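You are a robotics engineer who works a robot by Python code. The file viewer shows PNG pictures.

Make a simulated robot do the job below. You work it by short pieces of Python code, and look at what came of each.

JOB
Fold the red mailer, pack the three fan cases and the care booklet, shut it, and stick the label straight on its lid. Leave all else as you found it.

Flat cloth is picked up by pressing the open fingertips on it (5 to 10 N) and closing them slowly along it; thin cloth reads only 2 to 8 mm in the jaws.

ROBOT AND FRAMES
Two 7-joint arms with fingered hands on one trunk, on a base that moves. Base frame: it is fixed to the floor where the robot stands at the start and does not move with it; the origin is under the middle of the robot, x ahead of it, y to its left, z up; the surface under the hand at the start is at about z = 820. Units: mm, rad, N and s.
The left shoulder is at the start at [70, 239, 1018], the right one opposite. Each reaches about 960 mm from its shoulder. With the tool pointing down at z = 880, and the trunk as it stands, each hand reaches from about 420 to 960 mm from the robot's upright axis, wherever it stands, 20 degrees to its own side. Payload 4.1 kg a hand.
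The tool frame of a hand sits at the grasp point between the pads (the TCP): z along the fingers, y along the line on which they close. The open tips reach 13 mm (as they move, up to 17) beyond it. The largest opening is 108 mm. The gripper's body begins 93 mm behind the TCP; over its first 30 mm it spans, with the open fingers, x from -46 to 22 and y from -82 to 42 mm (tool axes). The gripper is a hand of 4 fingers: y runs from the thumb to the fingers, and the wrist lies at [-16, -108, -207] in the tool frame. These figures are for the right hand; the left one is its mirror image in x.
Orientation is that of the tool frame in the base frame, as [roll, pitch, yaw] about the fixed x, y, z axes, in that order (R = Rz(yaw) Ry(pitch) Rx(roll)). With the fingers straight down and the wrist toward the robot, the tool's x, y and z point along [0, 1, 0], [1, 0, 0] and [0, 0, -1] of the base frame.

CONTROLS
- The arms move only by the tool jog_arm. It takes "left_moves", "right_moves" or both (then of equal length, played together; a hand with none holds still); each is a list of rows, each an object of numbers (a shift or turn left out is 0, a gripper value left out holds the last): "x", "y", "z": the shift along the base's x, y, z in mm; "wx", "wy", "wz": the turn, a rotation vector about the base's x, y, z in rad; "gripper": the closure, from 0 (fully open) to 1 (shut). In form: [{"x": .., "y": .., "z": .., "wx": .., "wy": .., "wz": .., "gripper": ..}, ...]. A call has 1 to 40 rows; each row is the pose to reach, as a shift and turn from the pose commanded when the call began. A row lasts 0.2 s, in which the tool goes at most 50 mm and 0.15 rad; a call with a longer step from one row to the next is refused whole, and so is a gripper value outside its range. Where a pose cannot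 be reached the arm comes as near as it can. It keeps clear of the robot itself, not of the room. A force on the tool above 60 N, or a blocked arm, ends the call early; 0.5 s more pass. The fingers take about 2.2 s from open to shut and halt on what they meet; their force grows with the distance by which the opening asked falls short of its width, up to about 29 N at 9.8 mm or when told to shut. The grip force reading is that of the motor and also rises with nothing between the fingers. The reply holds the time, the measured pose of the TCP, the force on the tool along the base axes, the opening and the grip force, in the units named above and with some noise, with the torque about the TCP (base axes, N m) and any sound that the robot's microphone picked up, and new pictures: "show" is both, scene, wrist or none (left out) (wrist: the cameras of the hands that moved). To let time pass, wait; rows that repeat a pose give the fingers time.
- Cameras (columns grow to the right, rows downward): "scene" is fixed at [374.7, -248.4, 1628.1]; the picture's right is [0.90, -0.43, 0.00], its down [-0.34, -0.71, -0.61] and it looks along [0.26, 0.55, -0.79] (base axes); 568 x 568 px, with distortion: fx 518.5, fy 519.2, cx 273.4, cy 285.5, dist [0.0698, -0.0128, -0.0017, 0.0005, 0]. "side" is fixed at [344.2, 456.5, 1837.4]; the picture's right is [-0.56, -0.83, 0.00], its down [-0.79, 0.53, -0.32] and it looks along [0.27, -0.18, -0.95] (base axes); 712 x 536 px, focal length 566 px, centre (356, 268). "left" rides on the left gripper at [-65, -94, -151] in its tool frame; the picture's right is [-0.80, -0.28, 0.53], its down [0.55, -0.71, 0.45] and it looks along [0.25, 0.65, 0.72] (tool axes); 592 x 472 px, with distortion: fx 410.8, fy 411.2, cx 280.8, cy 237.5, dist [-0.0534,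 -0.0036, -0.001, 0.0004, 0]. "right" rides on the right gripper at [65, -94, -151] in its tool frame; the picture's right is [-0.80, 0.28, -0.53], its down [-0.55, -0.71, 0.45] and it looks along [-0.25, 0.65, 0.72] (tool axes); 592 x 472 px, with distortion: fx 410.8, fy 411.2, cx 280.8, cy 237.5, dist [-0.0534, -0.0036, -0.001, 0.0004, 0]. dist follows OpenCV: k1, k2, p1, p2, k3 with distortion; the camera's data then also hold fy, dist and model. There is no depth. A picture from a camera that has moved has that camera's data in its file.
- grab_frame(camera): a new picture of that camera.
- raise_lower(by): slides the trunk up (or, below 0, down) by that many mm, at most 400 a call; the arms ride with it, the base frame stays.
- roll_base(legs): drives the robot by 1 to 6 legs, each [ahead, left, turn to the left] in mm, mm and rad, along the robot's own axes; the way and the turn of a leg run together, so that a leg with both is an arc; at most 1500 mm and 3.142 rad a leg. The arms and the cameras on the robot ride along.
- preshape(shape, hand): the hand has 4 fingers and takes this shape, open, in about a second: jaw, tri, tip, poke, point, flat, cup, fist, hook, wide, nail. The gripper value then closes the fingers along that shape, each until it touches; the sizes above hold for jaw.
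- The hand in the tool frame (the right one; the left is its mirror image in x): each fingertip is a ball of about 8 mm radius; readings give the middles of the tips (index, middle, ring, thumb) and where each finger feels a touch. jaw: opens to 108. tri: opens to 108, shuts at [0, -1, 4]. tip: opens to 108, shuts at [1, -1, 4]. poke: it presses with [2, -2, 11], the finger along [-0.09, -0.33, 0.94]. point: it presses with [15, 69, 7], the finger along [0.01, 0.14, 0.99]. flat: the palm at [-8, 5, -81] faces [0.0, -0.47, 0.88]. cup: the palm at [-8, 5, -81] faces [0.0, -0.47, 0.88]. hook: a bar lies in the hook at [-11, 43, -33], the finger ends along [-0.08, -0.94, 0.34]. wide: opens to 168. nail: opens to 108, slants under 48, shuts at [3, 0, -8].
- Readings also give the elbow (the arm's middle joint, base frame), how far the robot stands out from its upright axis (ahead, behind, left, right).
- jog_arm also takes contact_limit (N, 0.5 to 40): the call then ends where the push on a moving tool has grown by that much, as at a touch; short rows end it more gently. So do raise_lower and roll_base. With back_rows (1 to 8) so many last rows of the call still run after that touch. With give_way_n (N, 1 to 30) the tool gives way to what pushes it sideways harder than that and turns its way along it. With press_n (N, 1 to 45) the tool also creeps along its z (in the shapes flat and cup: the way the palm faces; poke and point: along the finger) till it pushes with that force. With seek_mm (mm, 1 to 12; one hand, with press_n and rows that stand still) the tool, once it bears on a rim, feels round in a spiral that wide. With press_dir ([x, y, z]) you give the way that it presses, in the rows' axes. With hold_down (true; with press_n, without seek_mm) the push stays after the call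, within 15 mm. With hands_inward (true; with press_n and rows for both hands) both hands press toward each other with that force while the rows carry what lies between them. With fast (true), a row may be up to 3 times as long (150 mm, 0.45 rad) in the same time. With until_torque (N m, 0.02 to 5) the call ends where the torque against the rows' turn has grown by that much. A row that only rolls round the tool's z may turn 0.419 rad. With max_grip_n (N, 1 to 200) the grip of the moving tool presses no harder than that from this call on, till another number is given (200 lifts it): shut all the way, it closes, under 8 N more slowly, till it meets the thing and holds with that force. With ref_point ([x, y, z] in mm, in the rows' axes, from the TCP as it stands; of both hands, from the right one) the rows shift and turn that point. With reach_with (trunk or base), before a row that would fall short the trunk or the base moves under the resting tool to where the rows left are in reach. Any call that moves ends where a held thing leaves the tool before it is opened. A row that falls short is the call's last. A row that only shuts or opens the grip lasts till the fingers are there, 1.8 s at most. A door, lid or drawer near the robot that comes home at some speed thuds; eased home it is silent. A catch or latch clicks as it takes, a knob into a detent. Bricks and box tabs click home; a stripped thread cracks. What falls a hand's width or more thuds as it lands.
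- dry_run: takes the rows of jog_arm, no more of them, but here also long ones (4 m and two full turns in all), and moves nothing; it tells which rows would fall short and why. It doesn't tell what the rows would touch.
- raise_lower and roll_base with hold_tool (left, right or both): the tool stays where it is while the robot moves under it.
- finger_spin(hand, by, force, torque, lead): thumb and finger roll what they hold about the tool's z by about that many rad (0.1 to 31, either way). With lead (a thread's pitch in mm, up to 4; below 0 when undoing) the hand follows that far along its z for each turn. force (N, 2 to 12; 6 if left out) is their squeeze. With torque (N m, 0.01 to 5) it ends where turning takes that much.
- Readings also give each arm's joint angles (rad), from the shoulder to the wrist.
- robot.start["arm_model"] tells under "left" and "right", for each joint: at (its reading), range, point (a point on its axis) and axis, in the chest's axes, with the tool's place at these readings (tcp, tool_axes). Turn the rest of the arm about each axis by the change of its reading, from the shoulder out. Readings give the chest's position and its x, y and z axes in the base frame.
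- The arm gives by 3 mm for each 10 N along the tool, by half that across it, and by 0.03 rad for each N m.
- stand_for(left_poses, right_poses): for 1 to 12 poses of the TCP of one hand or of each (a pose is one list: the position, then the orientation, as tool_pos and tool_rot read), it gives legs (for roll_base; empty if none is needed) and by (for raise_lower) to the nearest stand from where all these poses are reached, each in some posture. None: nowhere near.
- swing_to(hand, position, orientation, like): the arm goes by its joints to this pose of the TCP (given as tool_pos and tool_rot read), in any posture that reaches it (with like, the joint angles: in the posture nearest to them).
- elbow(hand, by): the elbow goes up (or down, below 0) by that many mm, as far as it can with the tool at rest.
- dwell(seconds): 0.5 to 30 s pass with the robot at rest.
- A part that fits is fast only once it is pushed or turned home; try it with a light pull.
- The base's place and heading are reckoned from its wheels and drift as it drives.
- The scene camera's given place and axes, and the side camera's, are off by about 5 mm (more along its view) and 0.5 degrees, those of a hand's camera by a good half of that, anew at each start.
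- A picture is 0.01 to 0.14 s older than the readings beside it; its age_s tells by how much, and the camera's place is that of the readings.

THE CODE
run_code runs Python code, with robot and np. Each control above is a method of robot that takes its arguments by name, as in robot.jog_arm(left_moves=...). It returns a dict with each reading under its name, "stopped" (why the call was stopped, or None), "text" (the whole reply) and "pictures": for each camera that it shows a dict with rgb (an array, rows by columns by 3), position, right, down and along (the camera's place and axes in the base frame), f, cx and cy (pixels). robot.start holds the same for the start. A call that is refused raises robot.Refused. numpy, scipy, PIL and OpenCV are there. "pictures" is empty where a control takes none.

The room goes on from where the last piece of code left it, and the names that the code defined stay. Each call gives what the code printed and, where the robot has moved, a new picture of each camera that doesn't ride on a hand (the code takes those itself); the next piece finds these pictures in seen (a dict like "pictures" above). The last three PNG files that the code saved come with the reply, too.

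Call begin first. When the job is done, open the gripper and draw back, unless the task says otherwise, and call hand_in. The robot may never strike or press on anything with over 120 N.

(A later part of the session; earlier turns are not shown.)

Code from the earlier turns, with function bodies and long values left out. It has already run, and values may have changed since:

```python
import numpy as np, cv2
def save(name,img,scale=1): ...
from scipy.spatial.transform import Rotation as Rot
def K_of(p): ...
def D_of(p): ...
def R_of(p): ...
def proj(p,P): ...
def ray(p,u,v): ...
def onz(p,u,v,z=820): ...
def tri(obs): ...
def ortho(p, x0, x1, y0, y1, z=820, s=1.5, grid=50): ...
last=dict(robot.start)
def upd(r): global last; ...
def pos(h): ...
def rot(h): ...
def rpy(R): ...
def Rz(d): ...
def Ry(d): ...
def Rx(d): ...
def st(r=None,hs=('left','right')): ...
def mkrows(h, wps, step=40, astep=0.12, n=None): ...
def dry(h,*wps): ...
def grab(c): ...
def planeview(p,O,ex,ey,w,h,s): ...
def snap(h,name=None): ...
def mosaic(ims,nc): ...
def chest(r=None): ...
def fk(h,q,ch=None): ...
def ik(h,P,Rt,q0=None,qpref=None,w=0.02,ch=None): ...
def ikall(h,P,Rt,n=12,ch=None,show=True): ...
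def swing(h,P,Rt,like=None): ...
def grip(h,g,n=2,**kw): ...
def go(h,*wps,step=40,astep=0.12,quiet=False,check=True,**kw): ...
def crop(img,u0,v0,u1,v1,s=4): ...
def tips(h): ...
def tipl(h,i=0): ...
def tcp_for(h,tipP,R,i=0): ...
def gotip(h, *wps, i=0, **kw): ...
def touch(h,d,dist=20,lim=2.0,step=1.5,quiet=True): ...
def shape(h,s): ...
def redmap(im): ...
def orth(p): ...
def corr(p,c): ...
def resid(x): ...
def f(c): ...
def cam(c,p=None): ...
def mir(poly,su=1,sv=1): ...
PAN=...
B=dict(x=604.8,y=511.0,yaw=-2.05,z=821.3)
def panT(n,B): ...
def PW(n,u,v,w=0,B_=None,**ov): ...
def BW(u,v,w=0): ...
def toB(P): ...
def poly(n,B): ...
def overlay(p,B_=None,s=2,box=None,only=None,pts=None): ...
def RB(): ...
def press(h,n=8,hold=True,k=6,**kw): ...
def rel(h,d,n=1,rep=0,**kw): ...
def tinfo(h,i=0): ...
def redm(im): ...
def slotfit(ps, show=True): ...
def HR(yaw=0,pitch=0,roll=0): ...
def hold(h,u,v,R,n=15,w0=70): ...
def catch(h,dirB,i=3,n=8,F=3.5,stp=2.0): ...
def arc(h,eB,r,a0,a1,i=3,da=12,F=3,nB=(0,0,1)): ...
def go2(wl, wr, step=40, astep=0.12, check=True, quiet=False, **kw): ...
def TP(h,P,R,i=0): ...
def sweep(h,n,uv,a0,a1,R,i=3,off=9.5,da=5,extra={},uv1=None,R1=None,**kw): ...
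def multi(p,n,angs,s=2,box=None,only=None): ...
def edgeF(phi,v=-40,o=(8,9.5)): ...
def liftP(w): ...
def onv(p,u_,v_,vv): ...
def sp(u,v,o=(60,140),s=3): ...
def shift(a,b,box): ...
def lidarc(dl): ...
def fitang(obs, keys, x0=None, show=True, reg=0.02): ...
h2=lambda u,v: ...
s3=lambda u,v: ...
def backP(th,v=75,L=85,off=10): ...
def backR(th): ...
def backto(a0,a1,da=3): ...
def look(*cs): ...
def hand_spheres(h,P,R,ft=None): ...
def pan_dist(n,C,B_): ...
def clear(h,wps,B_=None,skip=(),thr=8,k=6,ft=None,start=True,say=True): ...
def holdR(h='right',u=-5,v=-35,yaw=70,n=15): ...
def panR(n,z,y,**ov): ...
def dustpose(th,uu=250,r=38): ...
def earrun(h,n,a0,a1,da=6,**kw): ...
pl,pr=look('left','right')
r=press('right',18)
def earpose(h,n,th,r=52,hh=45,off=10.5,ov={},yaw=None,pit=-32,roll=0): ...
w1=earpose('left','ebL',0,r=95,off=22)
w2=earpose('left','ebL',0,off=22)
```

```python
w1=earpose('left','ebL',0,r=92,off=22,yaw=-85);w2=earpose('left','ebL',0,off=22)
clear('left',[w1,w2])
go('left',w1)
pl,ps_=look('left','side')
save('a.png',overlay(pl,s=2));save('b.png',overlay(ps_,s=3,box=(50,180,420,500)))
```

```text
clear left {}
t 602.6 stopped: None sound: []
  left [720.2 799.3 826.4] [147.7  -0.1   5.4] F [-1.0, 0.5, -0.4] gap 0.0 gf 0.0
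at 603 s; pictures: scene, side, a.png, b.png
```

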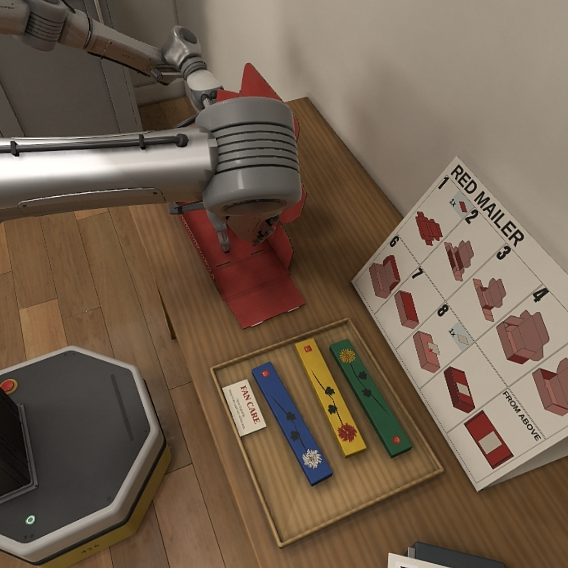

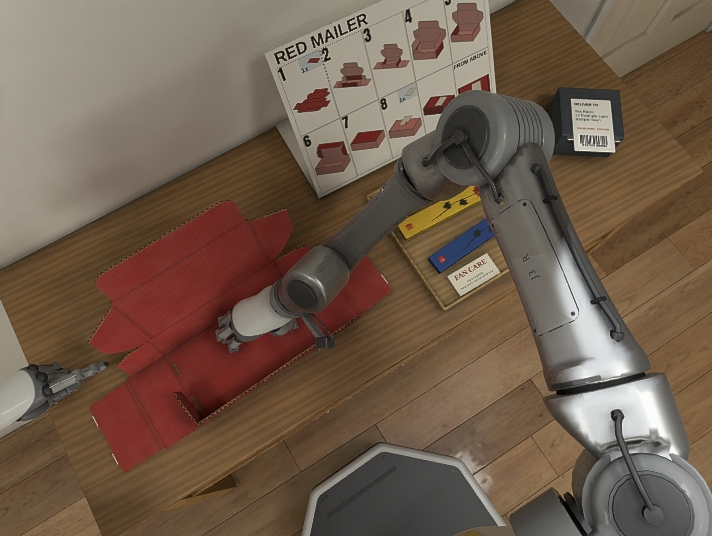

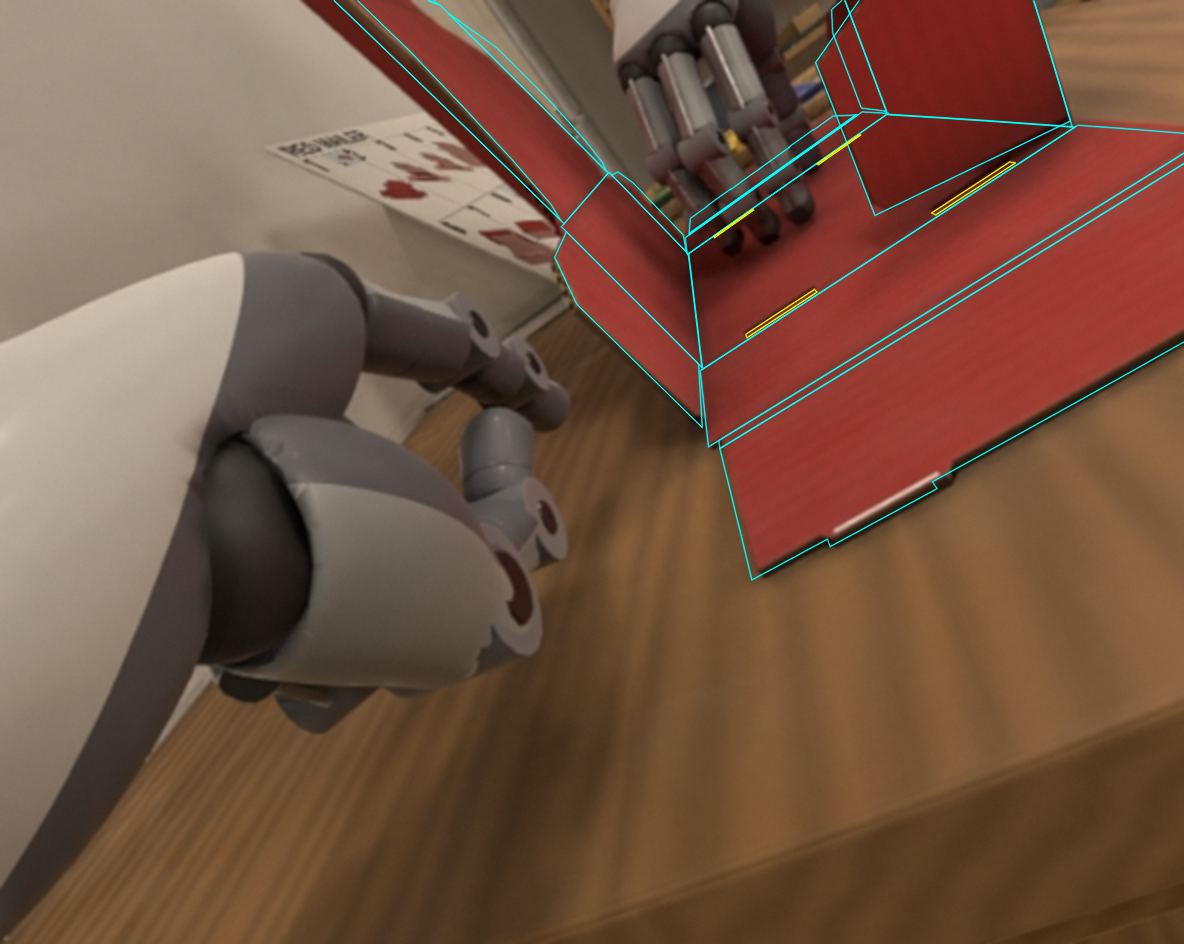

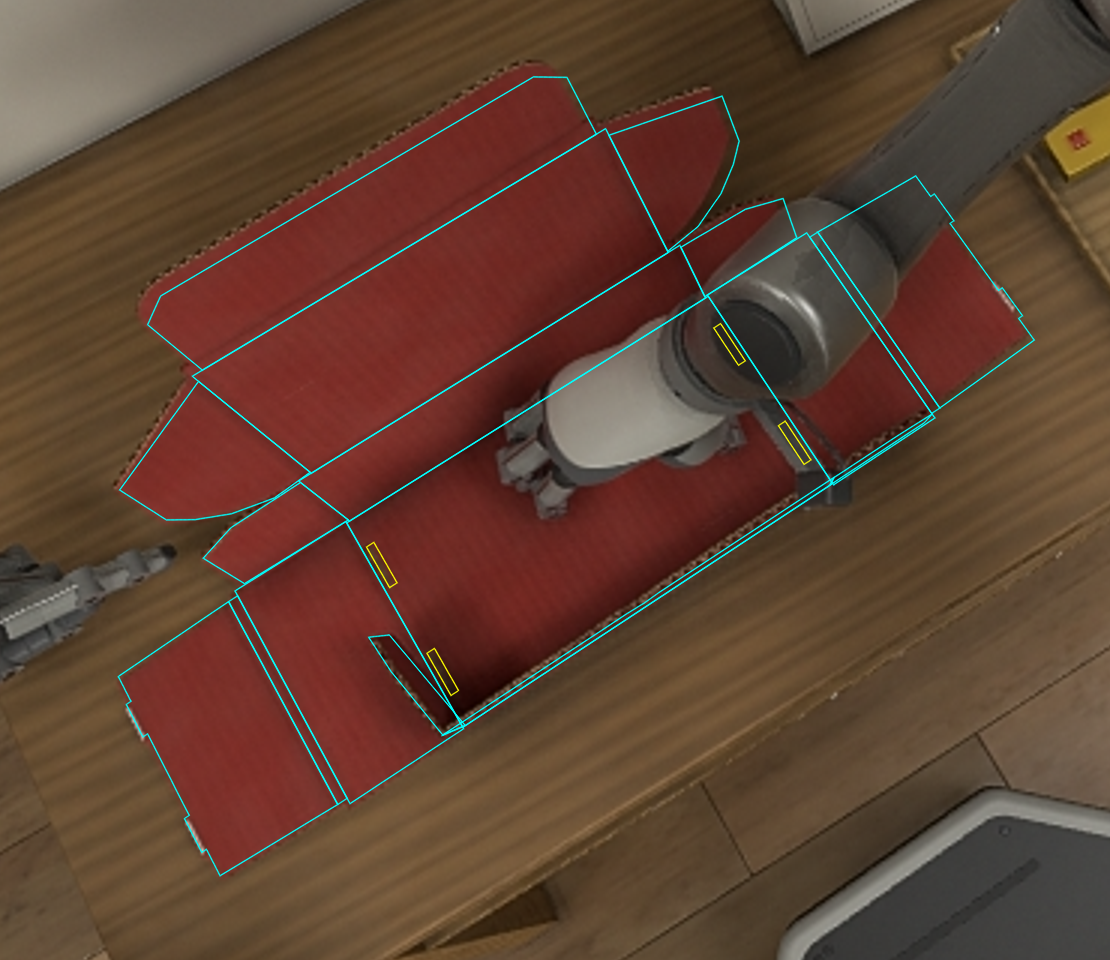

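```python
B['back']=79.5;B['lid']=-1.5
w2=earpose('left','ebL',0,off=20)
go('left',w2,quiet=True);tinfo('left')
earrun('left','ebL',0,30)
earrun('left','ebL',30,70)
earrun('left','ebL',70,100)
pl,ps_=look('left','side')
save('a.png',overlay(pl,{**B,'ebL':100},s=2));save('b.png',overlay(ps_,{**B,'ebL':100},s=3,box=(50,180,420,500)))
```

```text
left tip [101.9 179.3  40.2] F [-0.6  0.2  0.6] touch None  []
ebL 30 left tip [ 60.  176.6  48.4] F [ 1.1 -0.1 -0.7] touch [[-19.6, 72.2, 6.0], None, None, None]  []
ebL 70 left tip [ 33.5 151.7  53.6] F [ 0.4  1.  -0.4] touch [[-21.5, 76.1, 5.2], None, None, None]  []
ebL 100 left tip [ 27.9 129.7  51.3] F [0.4 1.1 0.1] touch [[-11.4, 75.3, 6.3], None, None, None]  []
at 612 s; pictures: scene, side, a.png, b.png
```

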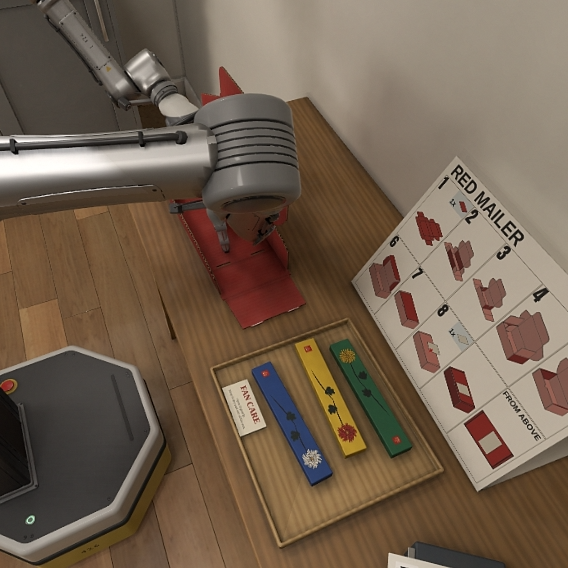

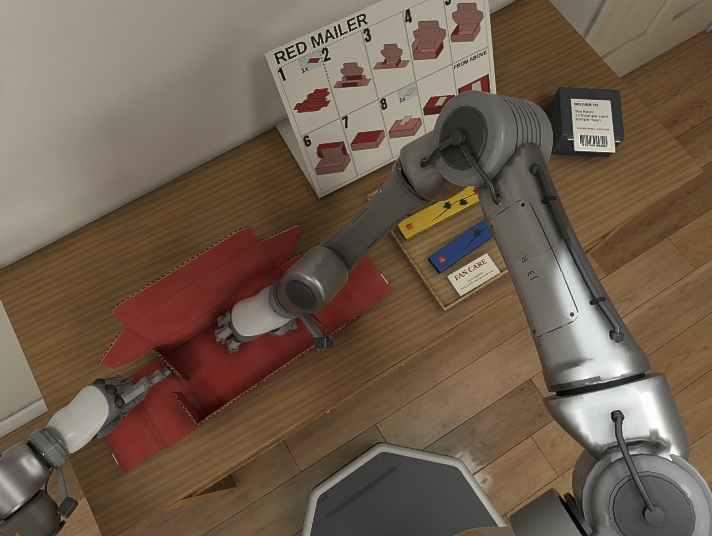

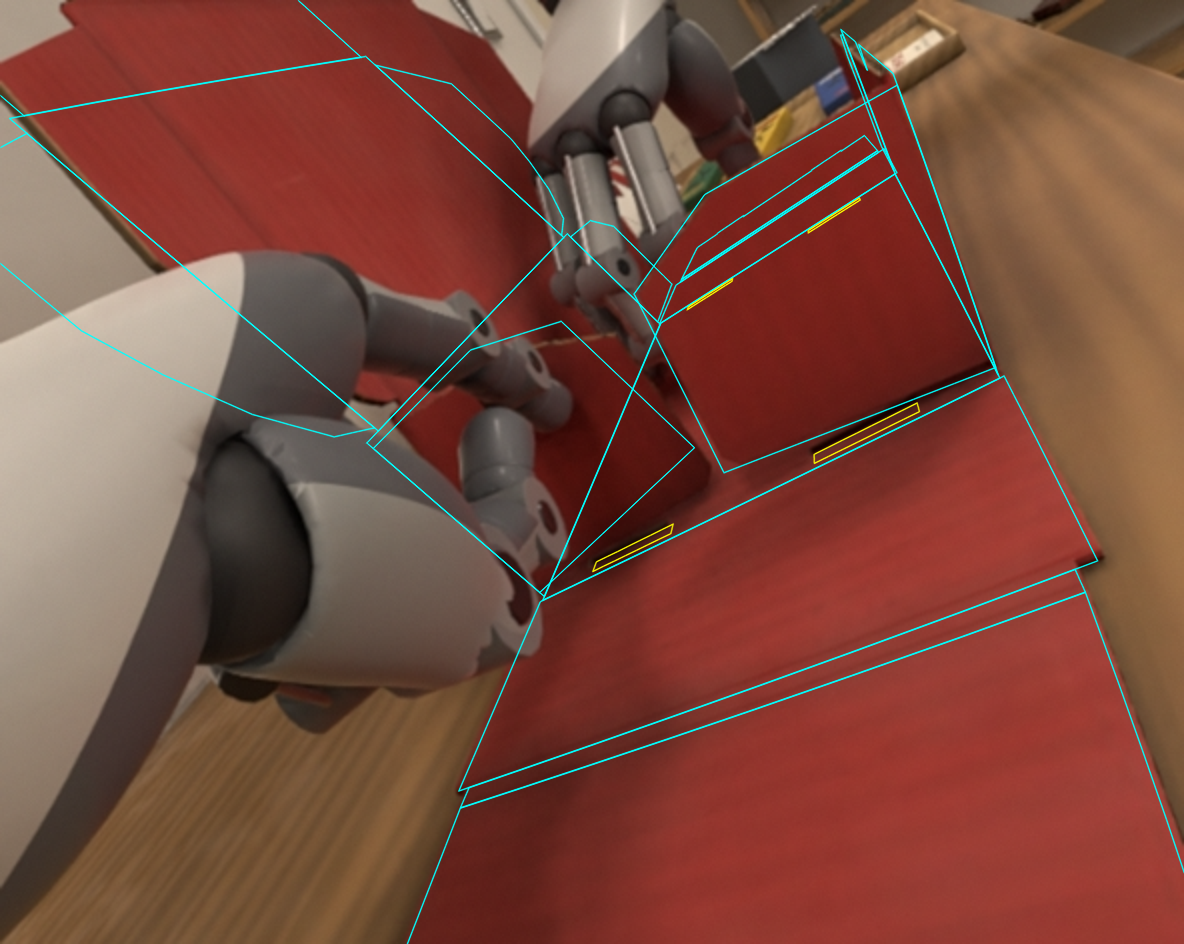

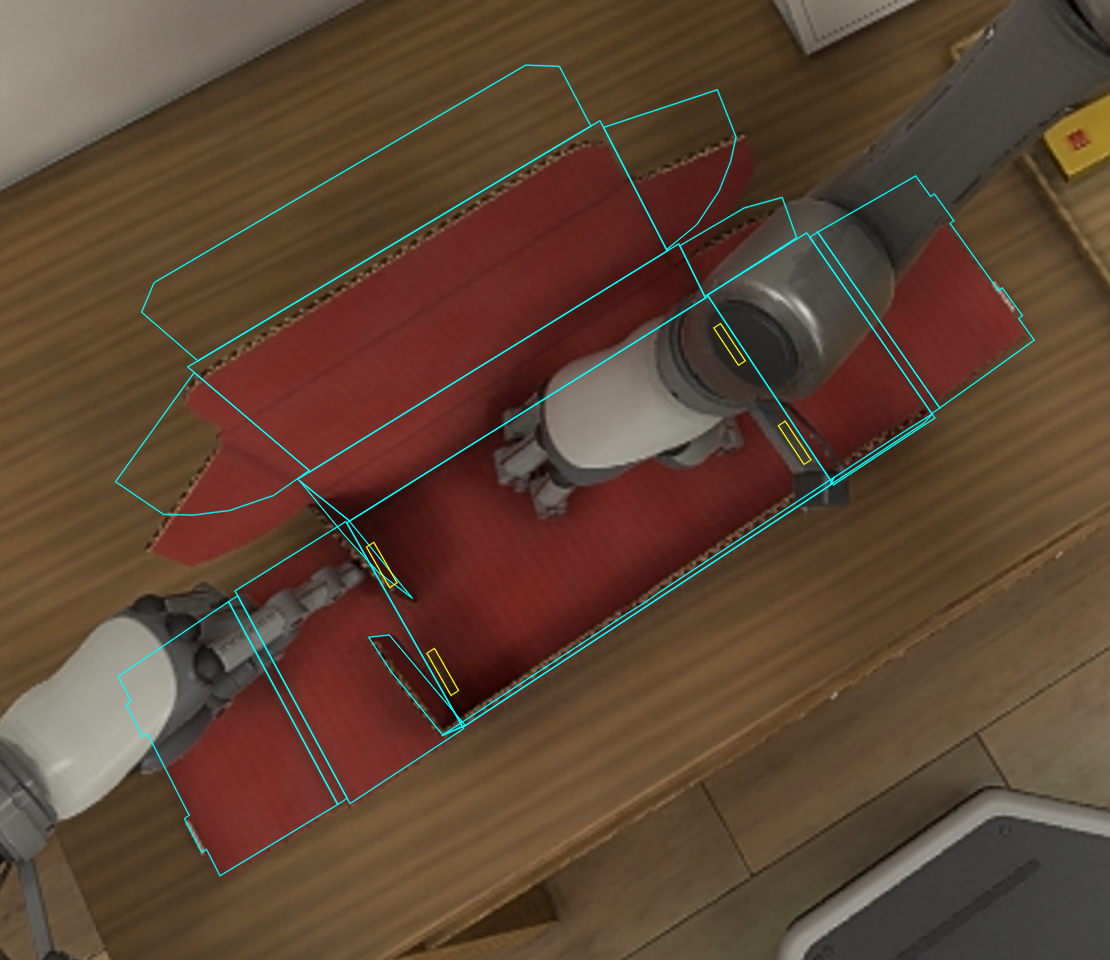

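```python
ov={'back':87}
clear('left',[earpose('left','ebL',122,ov=ov)],{**B,'back':88,'ebL':122},start=False)
earrun('left','ebL',100,122,ov=ov)
pl1,=look('left')
earrun('left','ebL',122,75,ov=ov)
go('left',earpose('left','ebL',75,off=30,ov=ov),quiet=True)
pl,ps_=look('left','side')
B['ebL']=84
save('a.png',np.hstack([overlay(pl1,{**B,'ebL':122,'back':88},s=1.5),overlay(pl,s=1.5)]));save('b.png',overlay(ps_,s=3,box=(50,180,420,500)))
```

```text
clear left {'ebL': (0.6, 'tip0', np.float64(1.0))}
ebL 122 left tip [ 24.1 107.1  49.1] F [-0.6  0.3  0. ] touch [[-10.4, 75.4, 6.3], None, None, None]  []
ebL 75 left tip [ 26.7 147.1  47.8] F [-0.3 -1.4  0.3] touch None  []
at 617 s; pictures: scene, side, a.png, b.png
```

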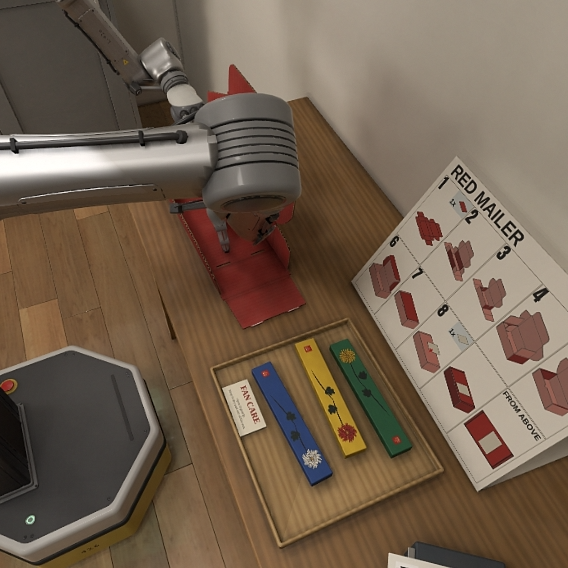

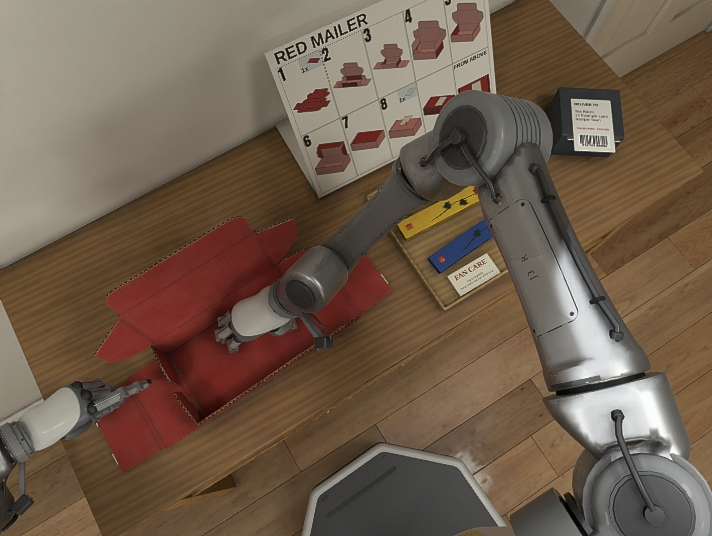

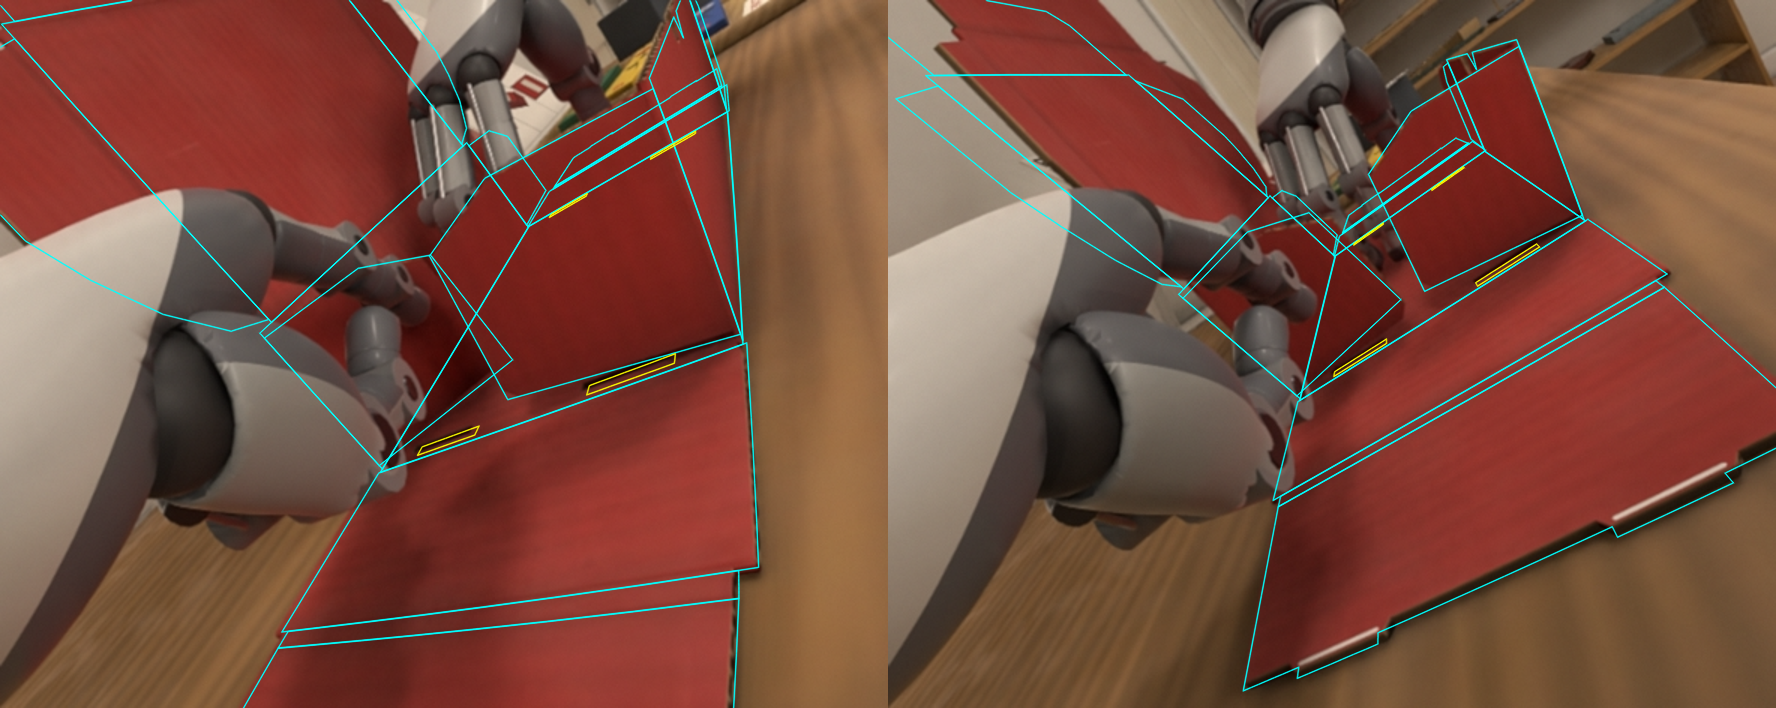

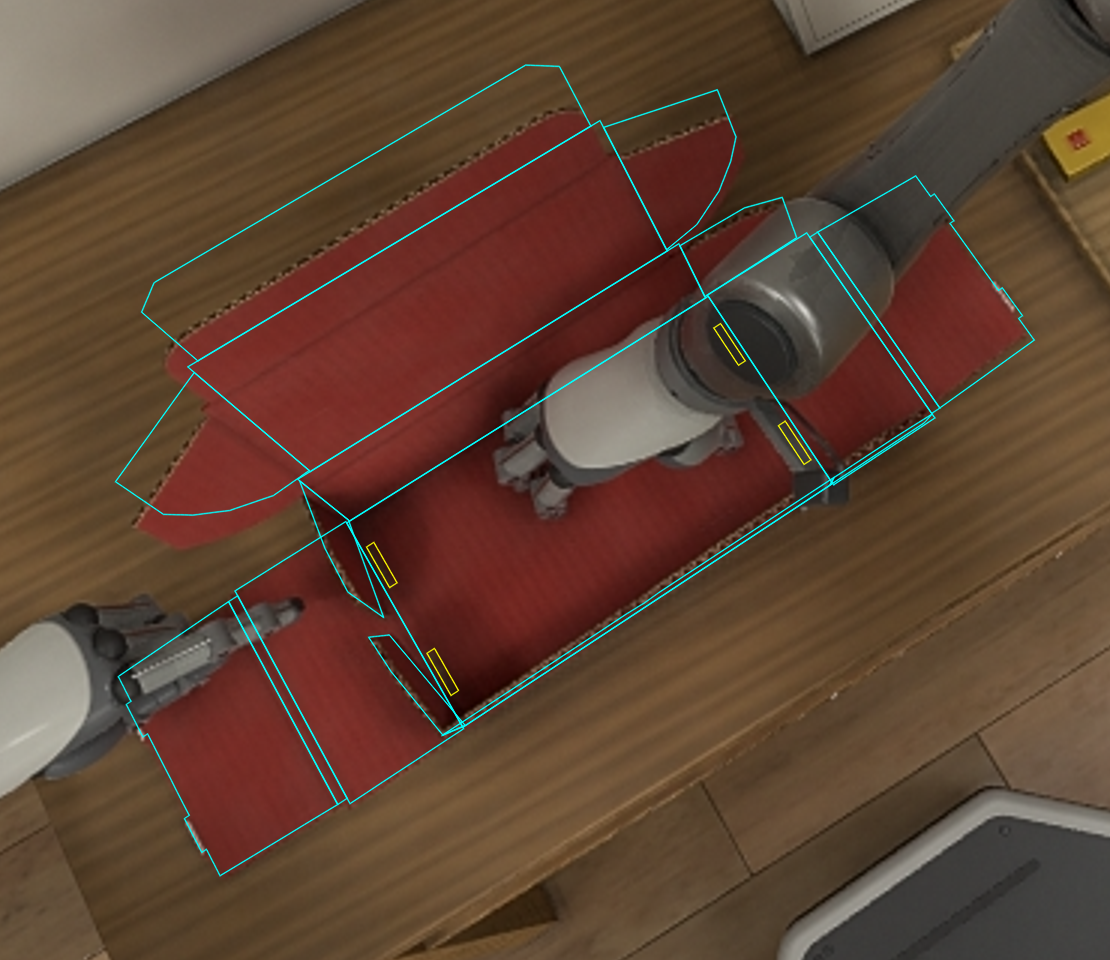

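```python
B['back']=85;B['ebL']=85
CARD=np.array([[785,252,820],[746,-165,820],[895,-179,1090],[934,238,1090.]])
def quad_dist(C,Q):
    e1=Q[1]-Q[0];L1=np.linalg.norm(e1);e1=e1/L1;e2=Q[3]-Q[0];e2=e2-e1*(e2@e1);L2=np.linalg.norm(e2);e2/=L2
    d=C-Q[0];a=np.clip(d@e1,0,L1);b=np.clip(d@e2,0,L2)
    return np.linalg.norm(d-a[:,None]*e1-b[:,None]*e2,axis=1)
def box_dist(C,lo,hi): return np.linalg.norm(np.maximum(0,np.maximum(np.array(lo)-C,C-np.array(hi))),axis=1)
def clear(h,wps,B_=None,skip=(),thr=8,k=6,ft=None,start=True,say=True):
    B_=B_ or B;seq=([(pos(h),rot(h))] if start else [])+[(np.array(w[0],float),w[1]) for w in wps];res={}
    for i in range(1,len(seq)):
        if seq[i][1] is None: seq[i]=(seq[i][0],seq[i-1][1])
    if len(seq)==1: seq=seq*2
    oh='left' if h=='right' else 'right';Co,ro,no=hand_spheres(oh,pos(oh),rot(oh))
    for si,((p,R),(q,Q)) in enumerate(zip(seq[:-1],seq[1:])):
        dv=(Q*R.inv()).as_rotvec();kk=max(2,int(np.linalg.norm(q-p)/15),int(np.linalg.norm(dv)/0.08))
        for t in np.linspace(0,1,kk):
            C,r_,nm=hand_spheres(h,p+(q-p)*t,Rot.from_rotvec(dv*t)*R,ft)
            ds={n:pan_dist(n,C,B_)-r_ for n in PAN if n not in skip}
            ds['table']=np.where((C[:,0]>420)&(C[:,1]<880),C[:,2]-820-r_,99)
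            ds['card']=quad_dist(C,CARD)-r_-25
            if 'tray' not in skip: ds['tray']=box_dist(C,(460,-135,800),(750,187,845))-r_-5
            ds['wall']=985-C[:,0]-r_-20
            if 'other' not in skip: ds['other']=(np.linalg.norm(C[:,None]-Co[None],axis=2)-ro[None]).min(1)-r_-10
            for n,d in ds.items():
                j=int(np.argmin(d))
                if d[j]<thr and d[j]<res.get(n,(1e9,))[0]: res[n]=(round(float(d[j]),1),nm[j],round(float(si+t),1))
    if say: print('clear',h,res)
    return res
wl=[(pos('left')+[-30,50,30],None),(BW(-60,260,150),HR(-70,0))]
clear('left',wl);go('left',*wl)
shape('left','jaw');grip('left',0.15)
wr=[(pos('right')+[-5,0,60],None),(pos('right')+[-25,0,130],None),(BW(-60,-230,150),HR(50,-10))]
clear('right',wr,skip=('floor',));go('right',*wr,step=25)
shape('right','point')
pl,pr,ps_,pc=look('left','right','side','scene')
slotfit([pl,pr,ps_,pc])
save('a.png',np.hstack([overlay(pl,s=1.5),overlay(pr,s=1.5)]));save('b.png',overlay(ps_,s=3,box=(50,180,420,500)))
```

```text
clear left {}
t 619.5 stopped: None sound: []
  left [549.5 781.3 971.1] [180.    0.2  20.1] F [0.2, -0.1, -0.5] gap 103.6 gf 0.1
clear right {'table': (2.6, 'tip0', 0.0)}
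t 626.0 stopped: None sound: []
  right [552.2 289.2 964.2] [170.3  -0.1 140.4] F [-0.9, -0.5, 0.6] gap 93.0 gf 0.0
fit [614.17 526.12   1.24] 990
at 629 s; pictures: scene, side, a.png, b.png
```

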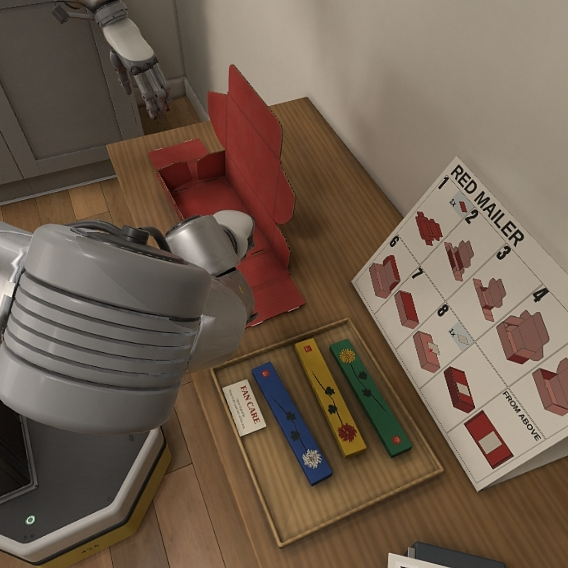

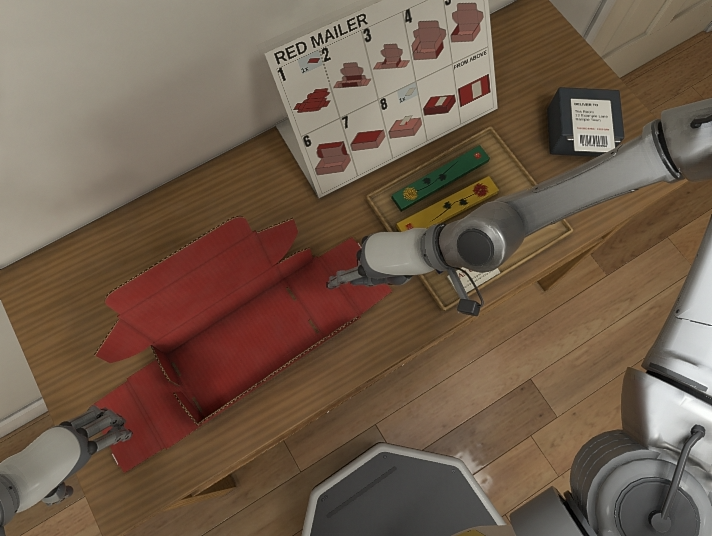

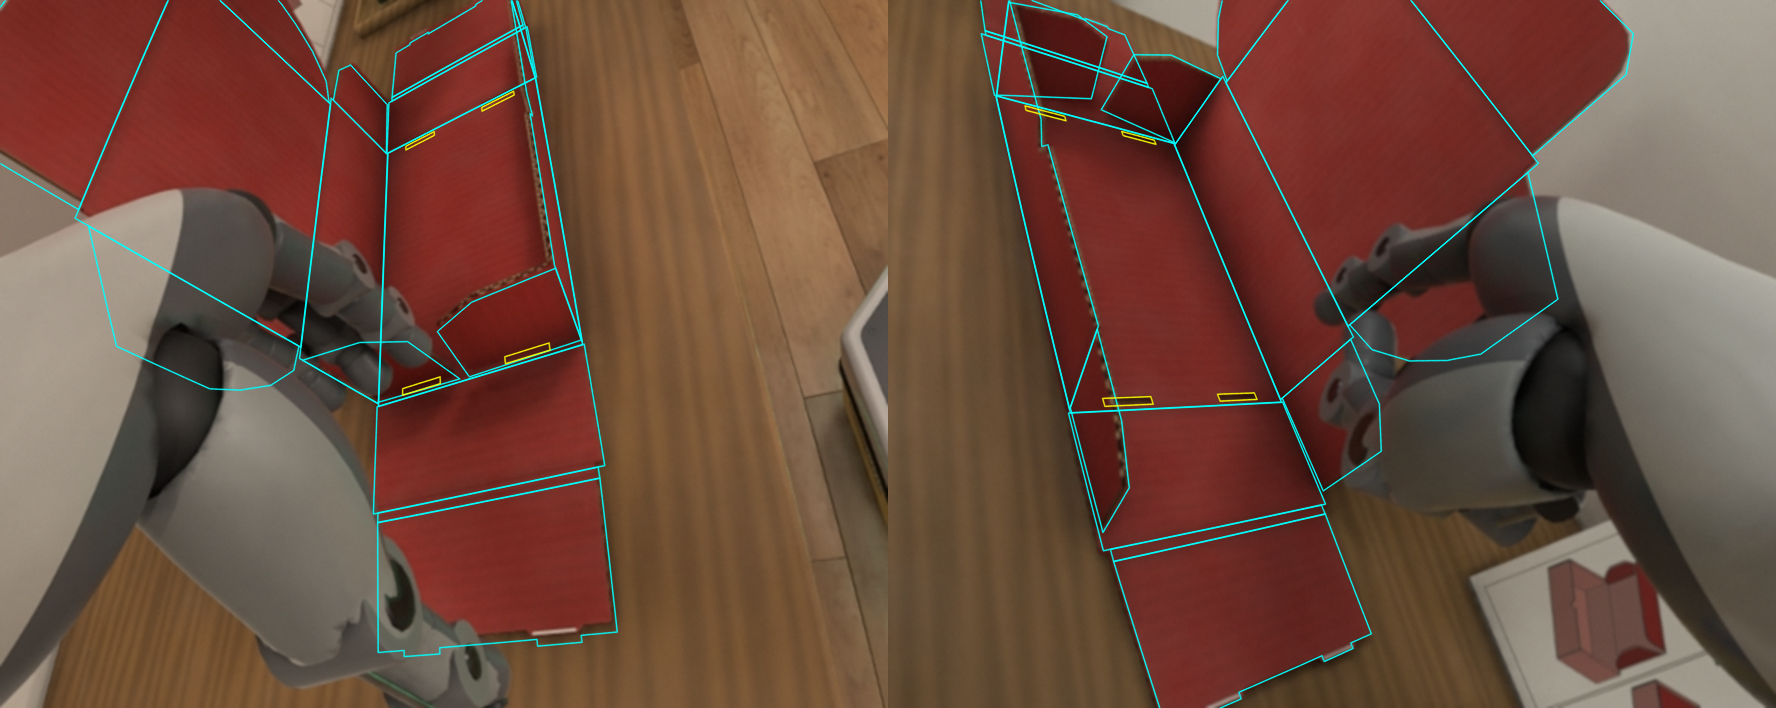

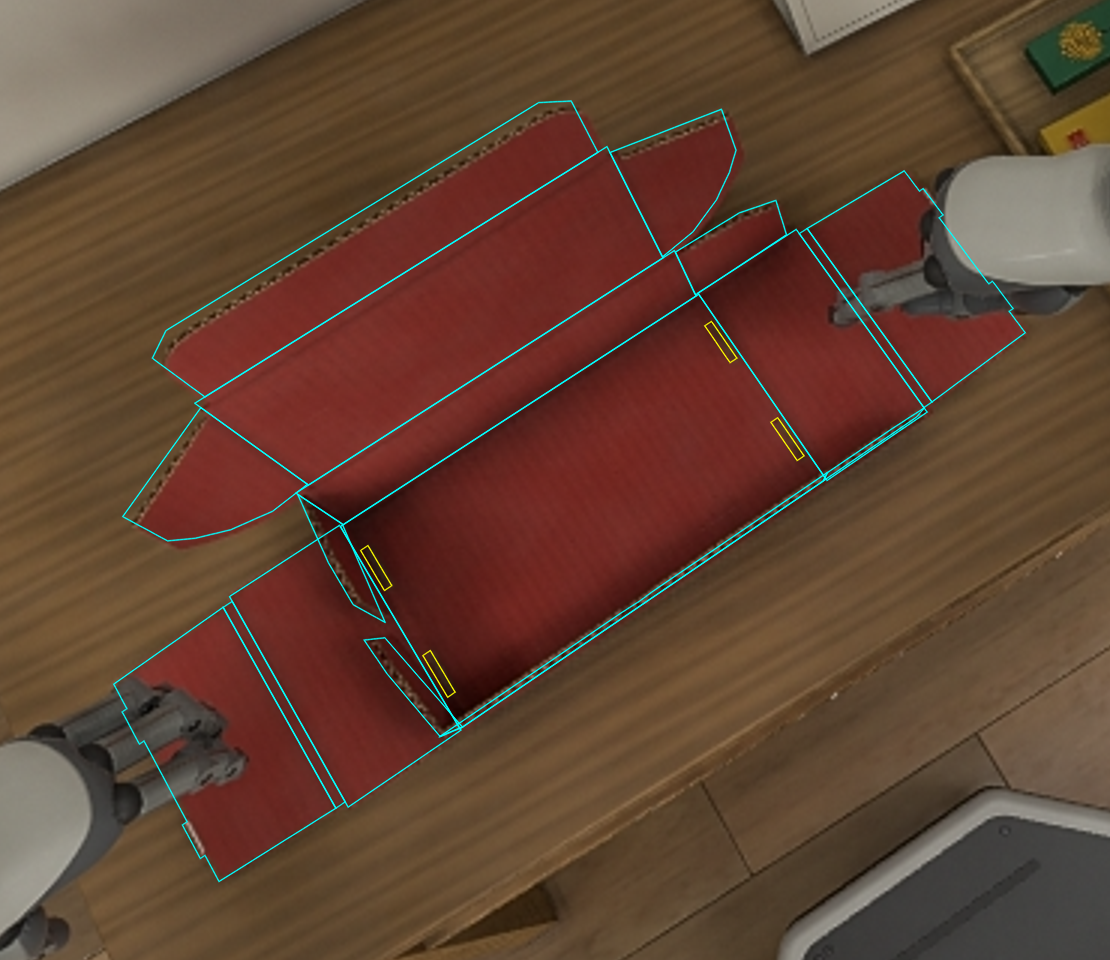

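```python
B.update(x=612.3,y=523.5,yaw=0.35)
R=HR(-70,0)
wps=[(BW(-15,30,140),R)];clear('left',wps);go('left',*wps,quiet=True)
holdR('left',u=-5,v=30,yaw=-70,n=18)
w0=earpose('right','efR',0,off=30,hh=110);w1=earpose('right','efR',0,off=22)
clear('right',[w0,w1]);dry('right',w0,w1)
for th in [0,30,60,90,120]:
    w=earpose('right','efR',th)
    q,e,a,pts=ik('right',*w)
    print(th,toB(w[0]).round(),q.round(2),round(e,1),round(a,1),pts[3].round(),pts[5].round());clear('right',[w],{**B,'efR':th},start=False)
```

```text
clear left {}
clear left {}
hold left [[9.0, -25.0, 10.0], [26.0, -18.0, 12.0], [42.0, -14.0, 15.0], [-15.0, 80.0, 11.0]] [-1.5, 1.6, 19.9]
clear right {}
every row is in reach
right fingertips at the last pose, as now bent (base frame): [[514.0, 347.0, 862.0], [438.0, 282.0, 874.0], [438.0, 265.0, 878.0], [475.0, 324.0, 868.0]]
0 [-135. -216.    7.] [ 0.57  1.2  -1.82  2.15 -1.13 -1.01  2.14] 0.0 0.0 [ 290.  -76. 1122.] [304. 206. 947.]
clear right {'efR': (1.0, 'tip0', 1.0)}
30 [ -91. -228.   11.] [ 0.72  1.31 -1.66  1.92 -1.71 -0.48  2.79] 0.0 0.0 [ 308.  -86. 1180.] [398. 136. 951.]
clear right {'efR': (1.0, 'tip0', 0.0)}
60 [ -47. -220.   15.] [ 1.43  1.   -2.52  1.75 -1.7  -0.87  2.95] 11.8 8.8 [ 464.   21. 1271.] [471. 131. 958.]
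clear right {'efR': (1.0, 'tip0', 0.0)}
90 [ -12. -194.   17.] [ 0.67  1.02 -1.29  1.45 -0.36  0.85  1.09] 0.0 0.0 [ 357.  -28. 1097.] [619. 128. 956.]
clear right {'efR': (1.0, 'tip0', 0.0)}
120 [   4. -159.   16.] [ 0.83  0.81 -1.33  1.13 -0.49  1.23  1.09] 0.0 0.0 [ 423.   40. 1084.] [699. 180. 956.]
clear right {'efR': (1.0, 'tip0', 1.0)}
at 636 s; pictures: scene, side
```

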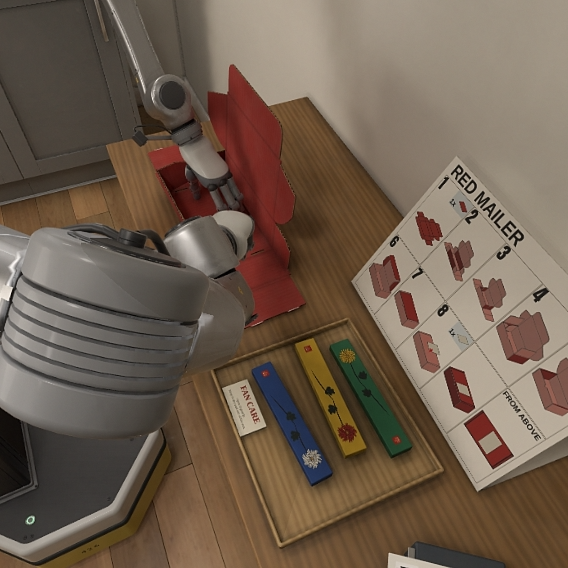

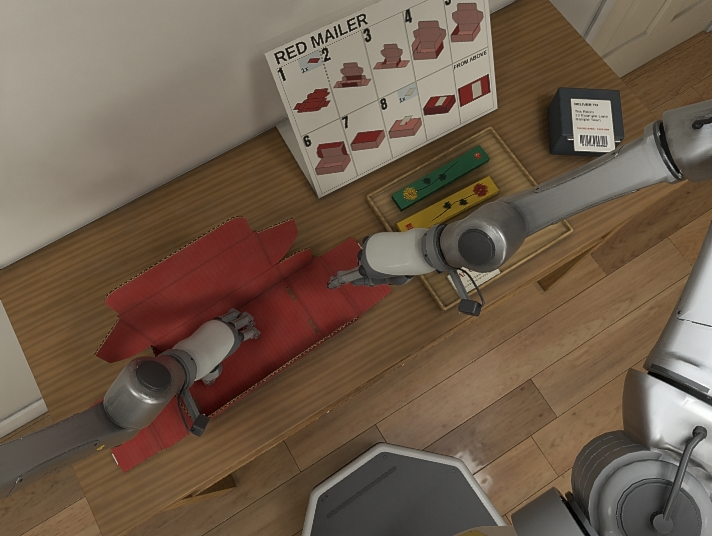

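```python
def earpose(h,n,th,r=52,hh=45,off=10.5,ov={},yaw=None,pit=-32,roll=0):
    sv=1 if n[-1]=='L' else -1;su=-1 if n[1]=='f' else 1
    P=PW(n,su*(71.5+hh),sv*(125.5+r),-off,**{n:th},**ov)
    if yaw is None: yaw=np.interp(th,[0,125],[-68,-88]) if su<0 else np.interp(th,[0,60,125],[-100,-92,-70])
    return TP(h,P,HR(sv*yaw,pit,roll),0)
w0=earpose('right','efR',0,off=30,hh=110);w1=earpose('right','efR',0,off=22)
clear('right',[w0,w1]);dry('right',w0,w1,*[earpose('right','efR',a) for a in range(0,121,20)])
for th in [0,30,60,90,120]:
    w=earpose('right','efR',th)
    q,e,a,pts=ik('right',*w)
    print(th,toB(w[0]).round(),q.round(2),round(e,1),round(a,1),pts[3].round(),pts[5].round());clear('right',[w],{**B,'efR':th},start=False)
go('right',w0,w1);print(last['right_joint angles'],last['right_elbow'])
pr,ps_=look('right','side')
save('a.png',overlay(pr,s=1.5));save('b.png',overlay(ps_,s=3,box=(50,180,420,500)))
```

```text
clear right {}
every row is in reach
right fingertips at the last pose, as now bent (base frame): [[585.0, 416.0, 873.0], [606.0, 319.0, 885.0], [622.0, 311.0, 889.0], [587.0, 372.0, 880.0]]
0 [ -97. -237.    7.] [ 1.37  1.06 -2.52  1.8  -1.8  -0.89  2.95] 8.3 5.9 [ 443.   -3. 1262.] [432. 108. 949.]
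clear right {'efR': (-0.6, 'f0', 1.0)}
30 [ -65. -236.   11.] [ 1.41  1.03 -2.52  1.76 -1.81 -0.87  2.95] 14.3 10.5 [ 455.   11. 1270.] [460. 114. 954.]
clear right {'efR': (1.0, 'tip0', 0.0)}
60 [ -37. -220.   15.] [ 1.45  0.97 -2.52  1.72 -1.8  -0.86  2.95] 18.8 14.0 [ 472.   31. 1275.] [487. 131. 958.]
clear right {'efR': (1.0, 'tip0', 0.0)}
90 [ -20. -195.   17.] [ 0.49  1.01 -1.07  1.53 -0.53  0.75  1.23] 0.0 0.0 [ 314.  -37. 1068.] [584. 126. 956.]
clear right {'efR': (1.0, 'tip0', 0.0)}
120 [ -17. -167.   16.] [ 0.57  0.96 -1.12  1.49 -0.54  0.79  1.24] 0.0 0.0 [ 340.  -20. 1066.] [604. 154. 956.]
clear right {'efR': (1.0, 'tip0', 1.0)}
t 638.9 stopped: None sound: []
  right [505.3 286.5 825.3] [148.1   0.  158.4] F [0.0, -0.5, -0.1] gap 0.0 gf 0.1
[0.01, 1.075, -0.721, 1.815, -0.688, 0.536, 1.286] [171.7, -69.0, 1052.3]
at 640 s; pictures: scene, side, a.png, b.png
```

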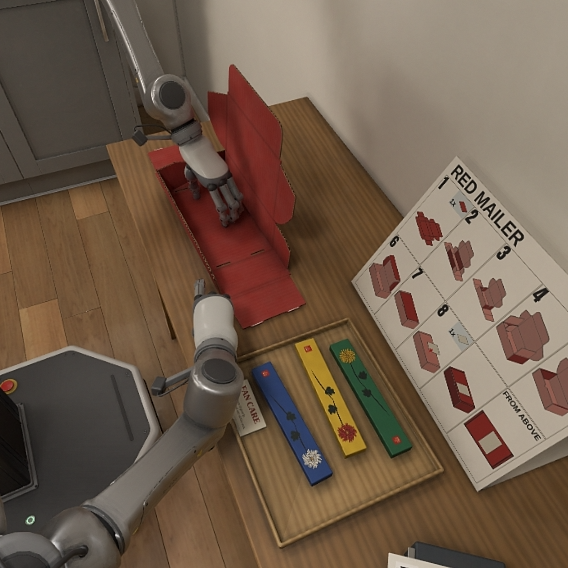

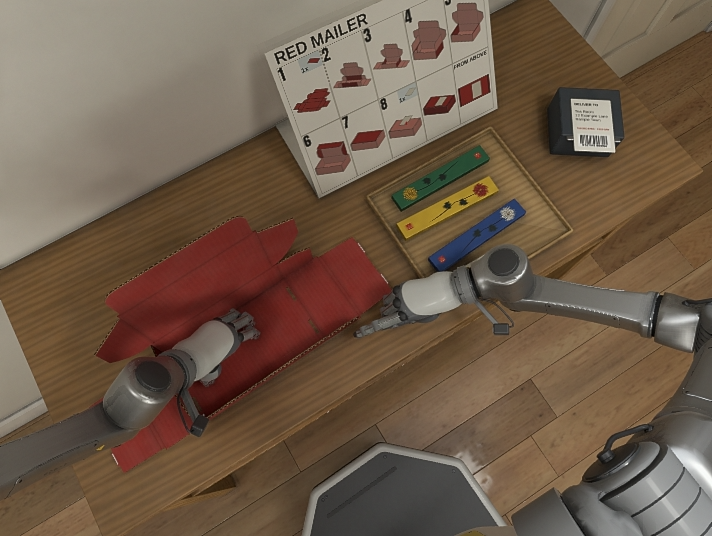

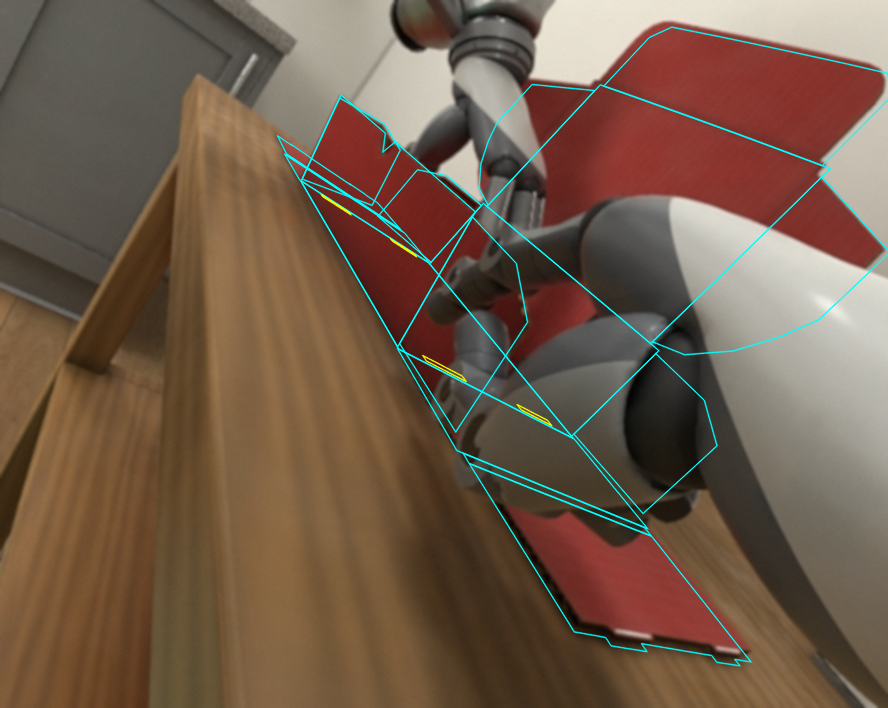

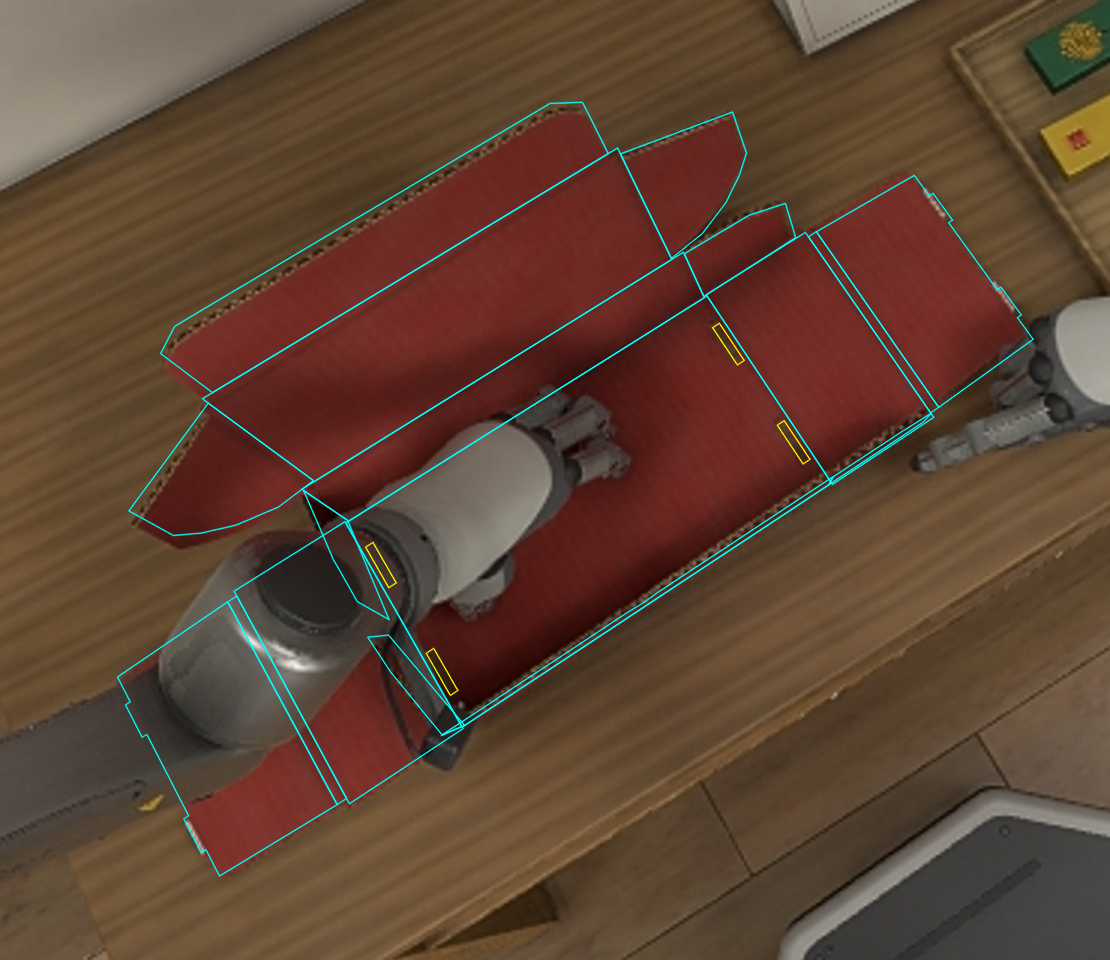

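```python
earrun('right','efR',0,40)
earrun('right','efR',40,85,ov={'front':84})
earrun('right','efR',85,122,ov={'front':85})
pr1,=look('right')
earrun('right','efR',122,75,ov={'front':84})
go('right',earpose('right','efR',75,off=35),quiet=True)
pr,ps_=look('right','side')
B['efR']=84
save('a.png',np.hstack([overlay(pr1,{**B,'efR':122,'front':85},s=1.5),overlay(pr,s=1.5)]));save('b.png',overlay(ps_,s=3,box=(50,180,420,500)))
```

```text
efR 40 right tip [ -54.5 -173.1   47.3] F [-1.1 -2.1 -0.8] touch [[11.0, 73.5, 6.2], None, None, None]  []
efR 85 right tip [ -25.6 -139.8   52. ] F [-0.2 -1.   0.1] touch [[10.6, 74.5, 4.2], None, None, None]  []
efR 122 right tip [ -25.5 -105.7   49.1] F [ 0.1 -1.2 -0.3] touch [[19.8, 74.6, 4.9], None, None, None]  []
efR 75 right tip [ -30.  -150.2   48.7] F [1.2 0.5 0.6] touch None  []
at 650 s; pictures: scene, side, a.png, b.png
```

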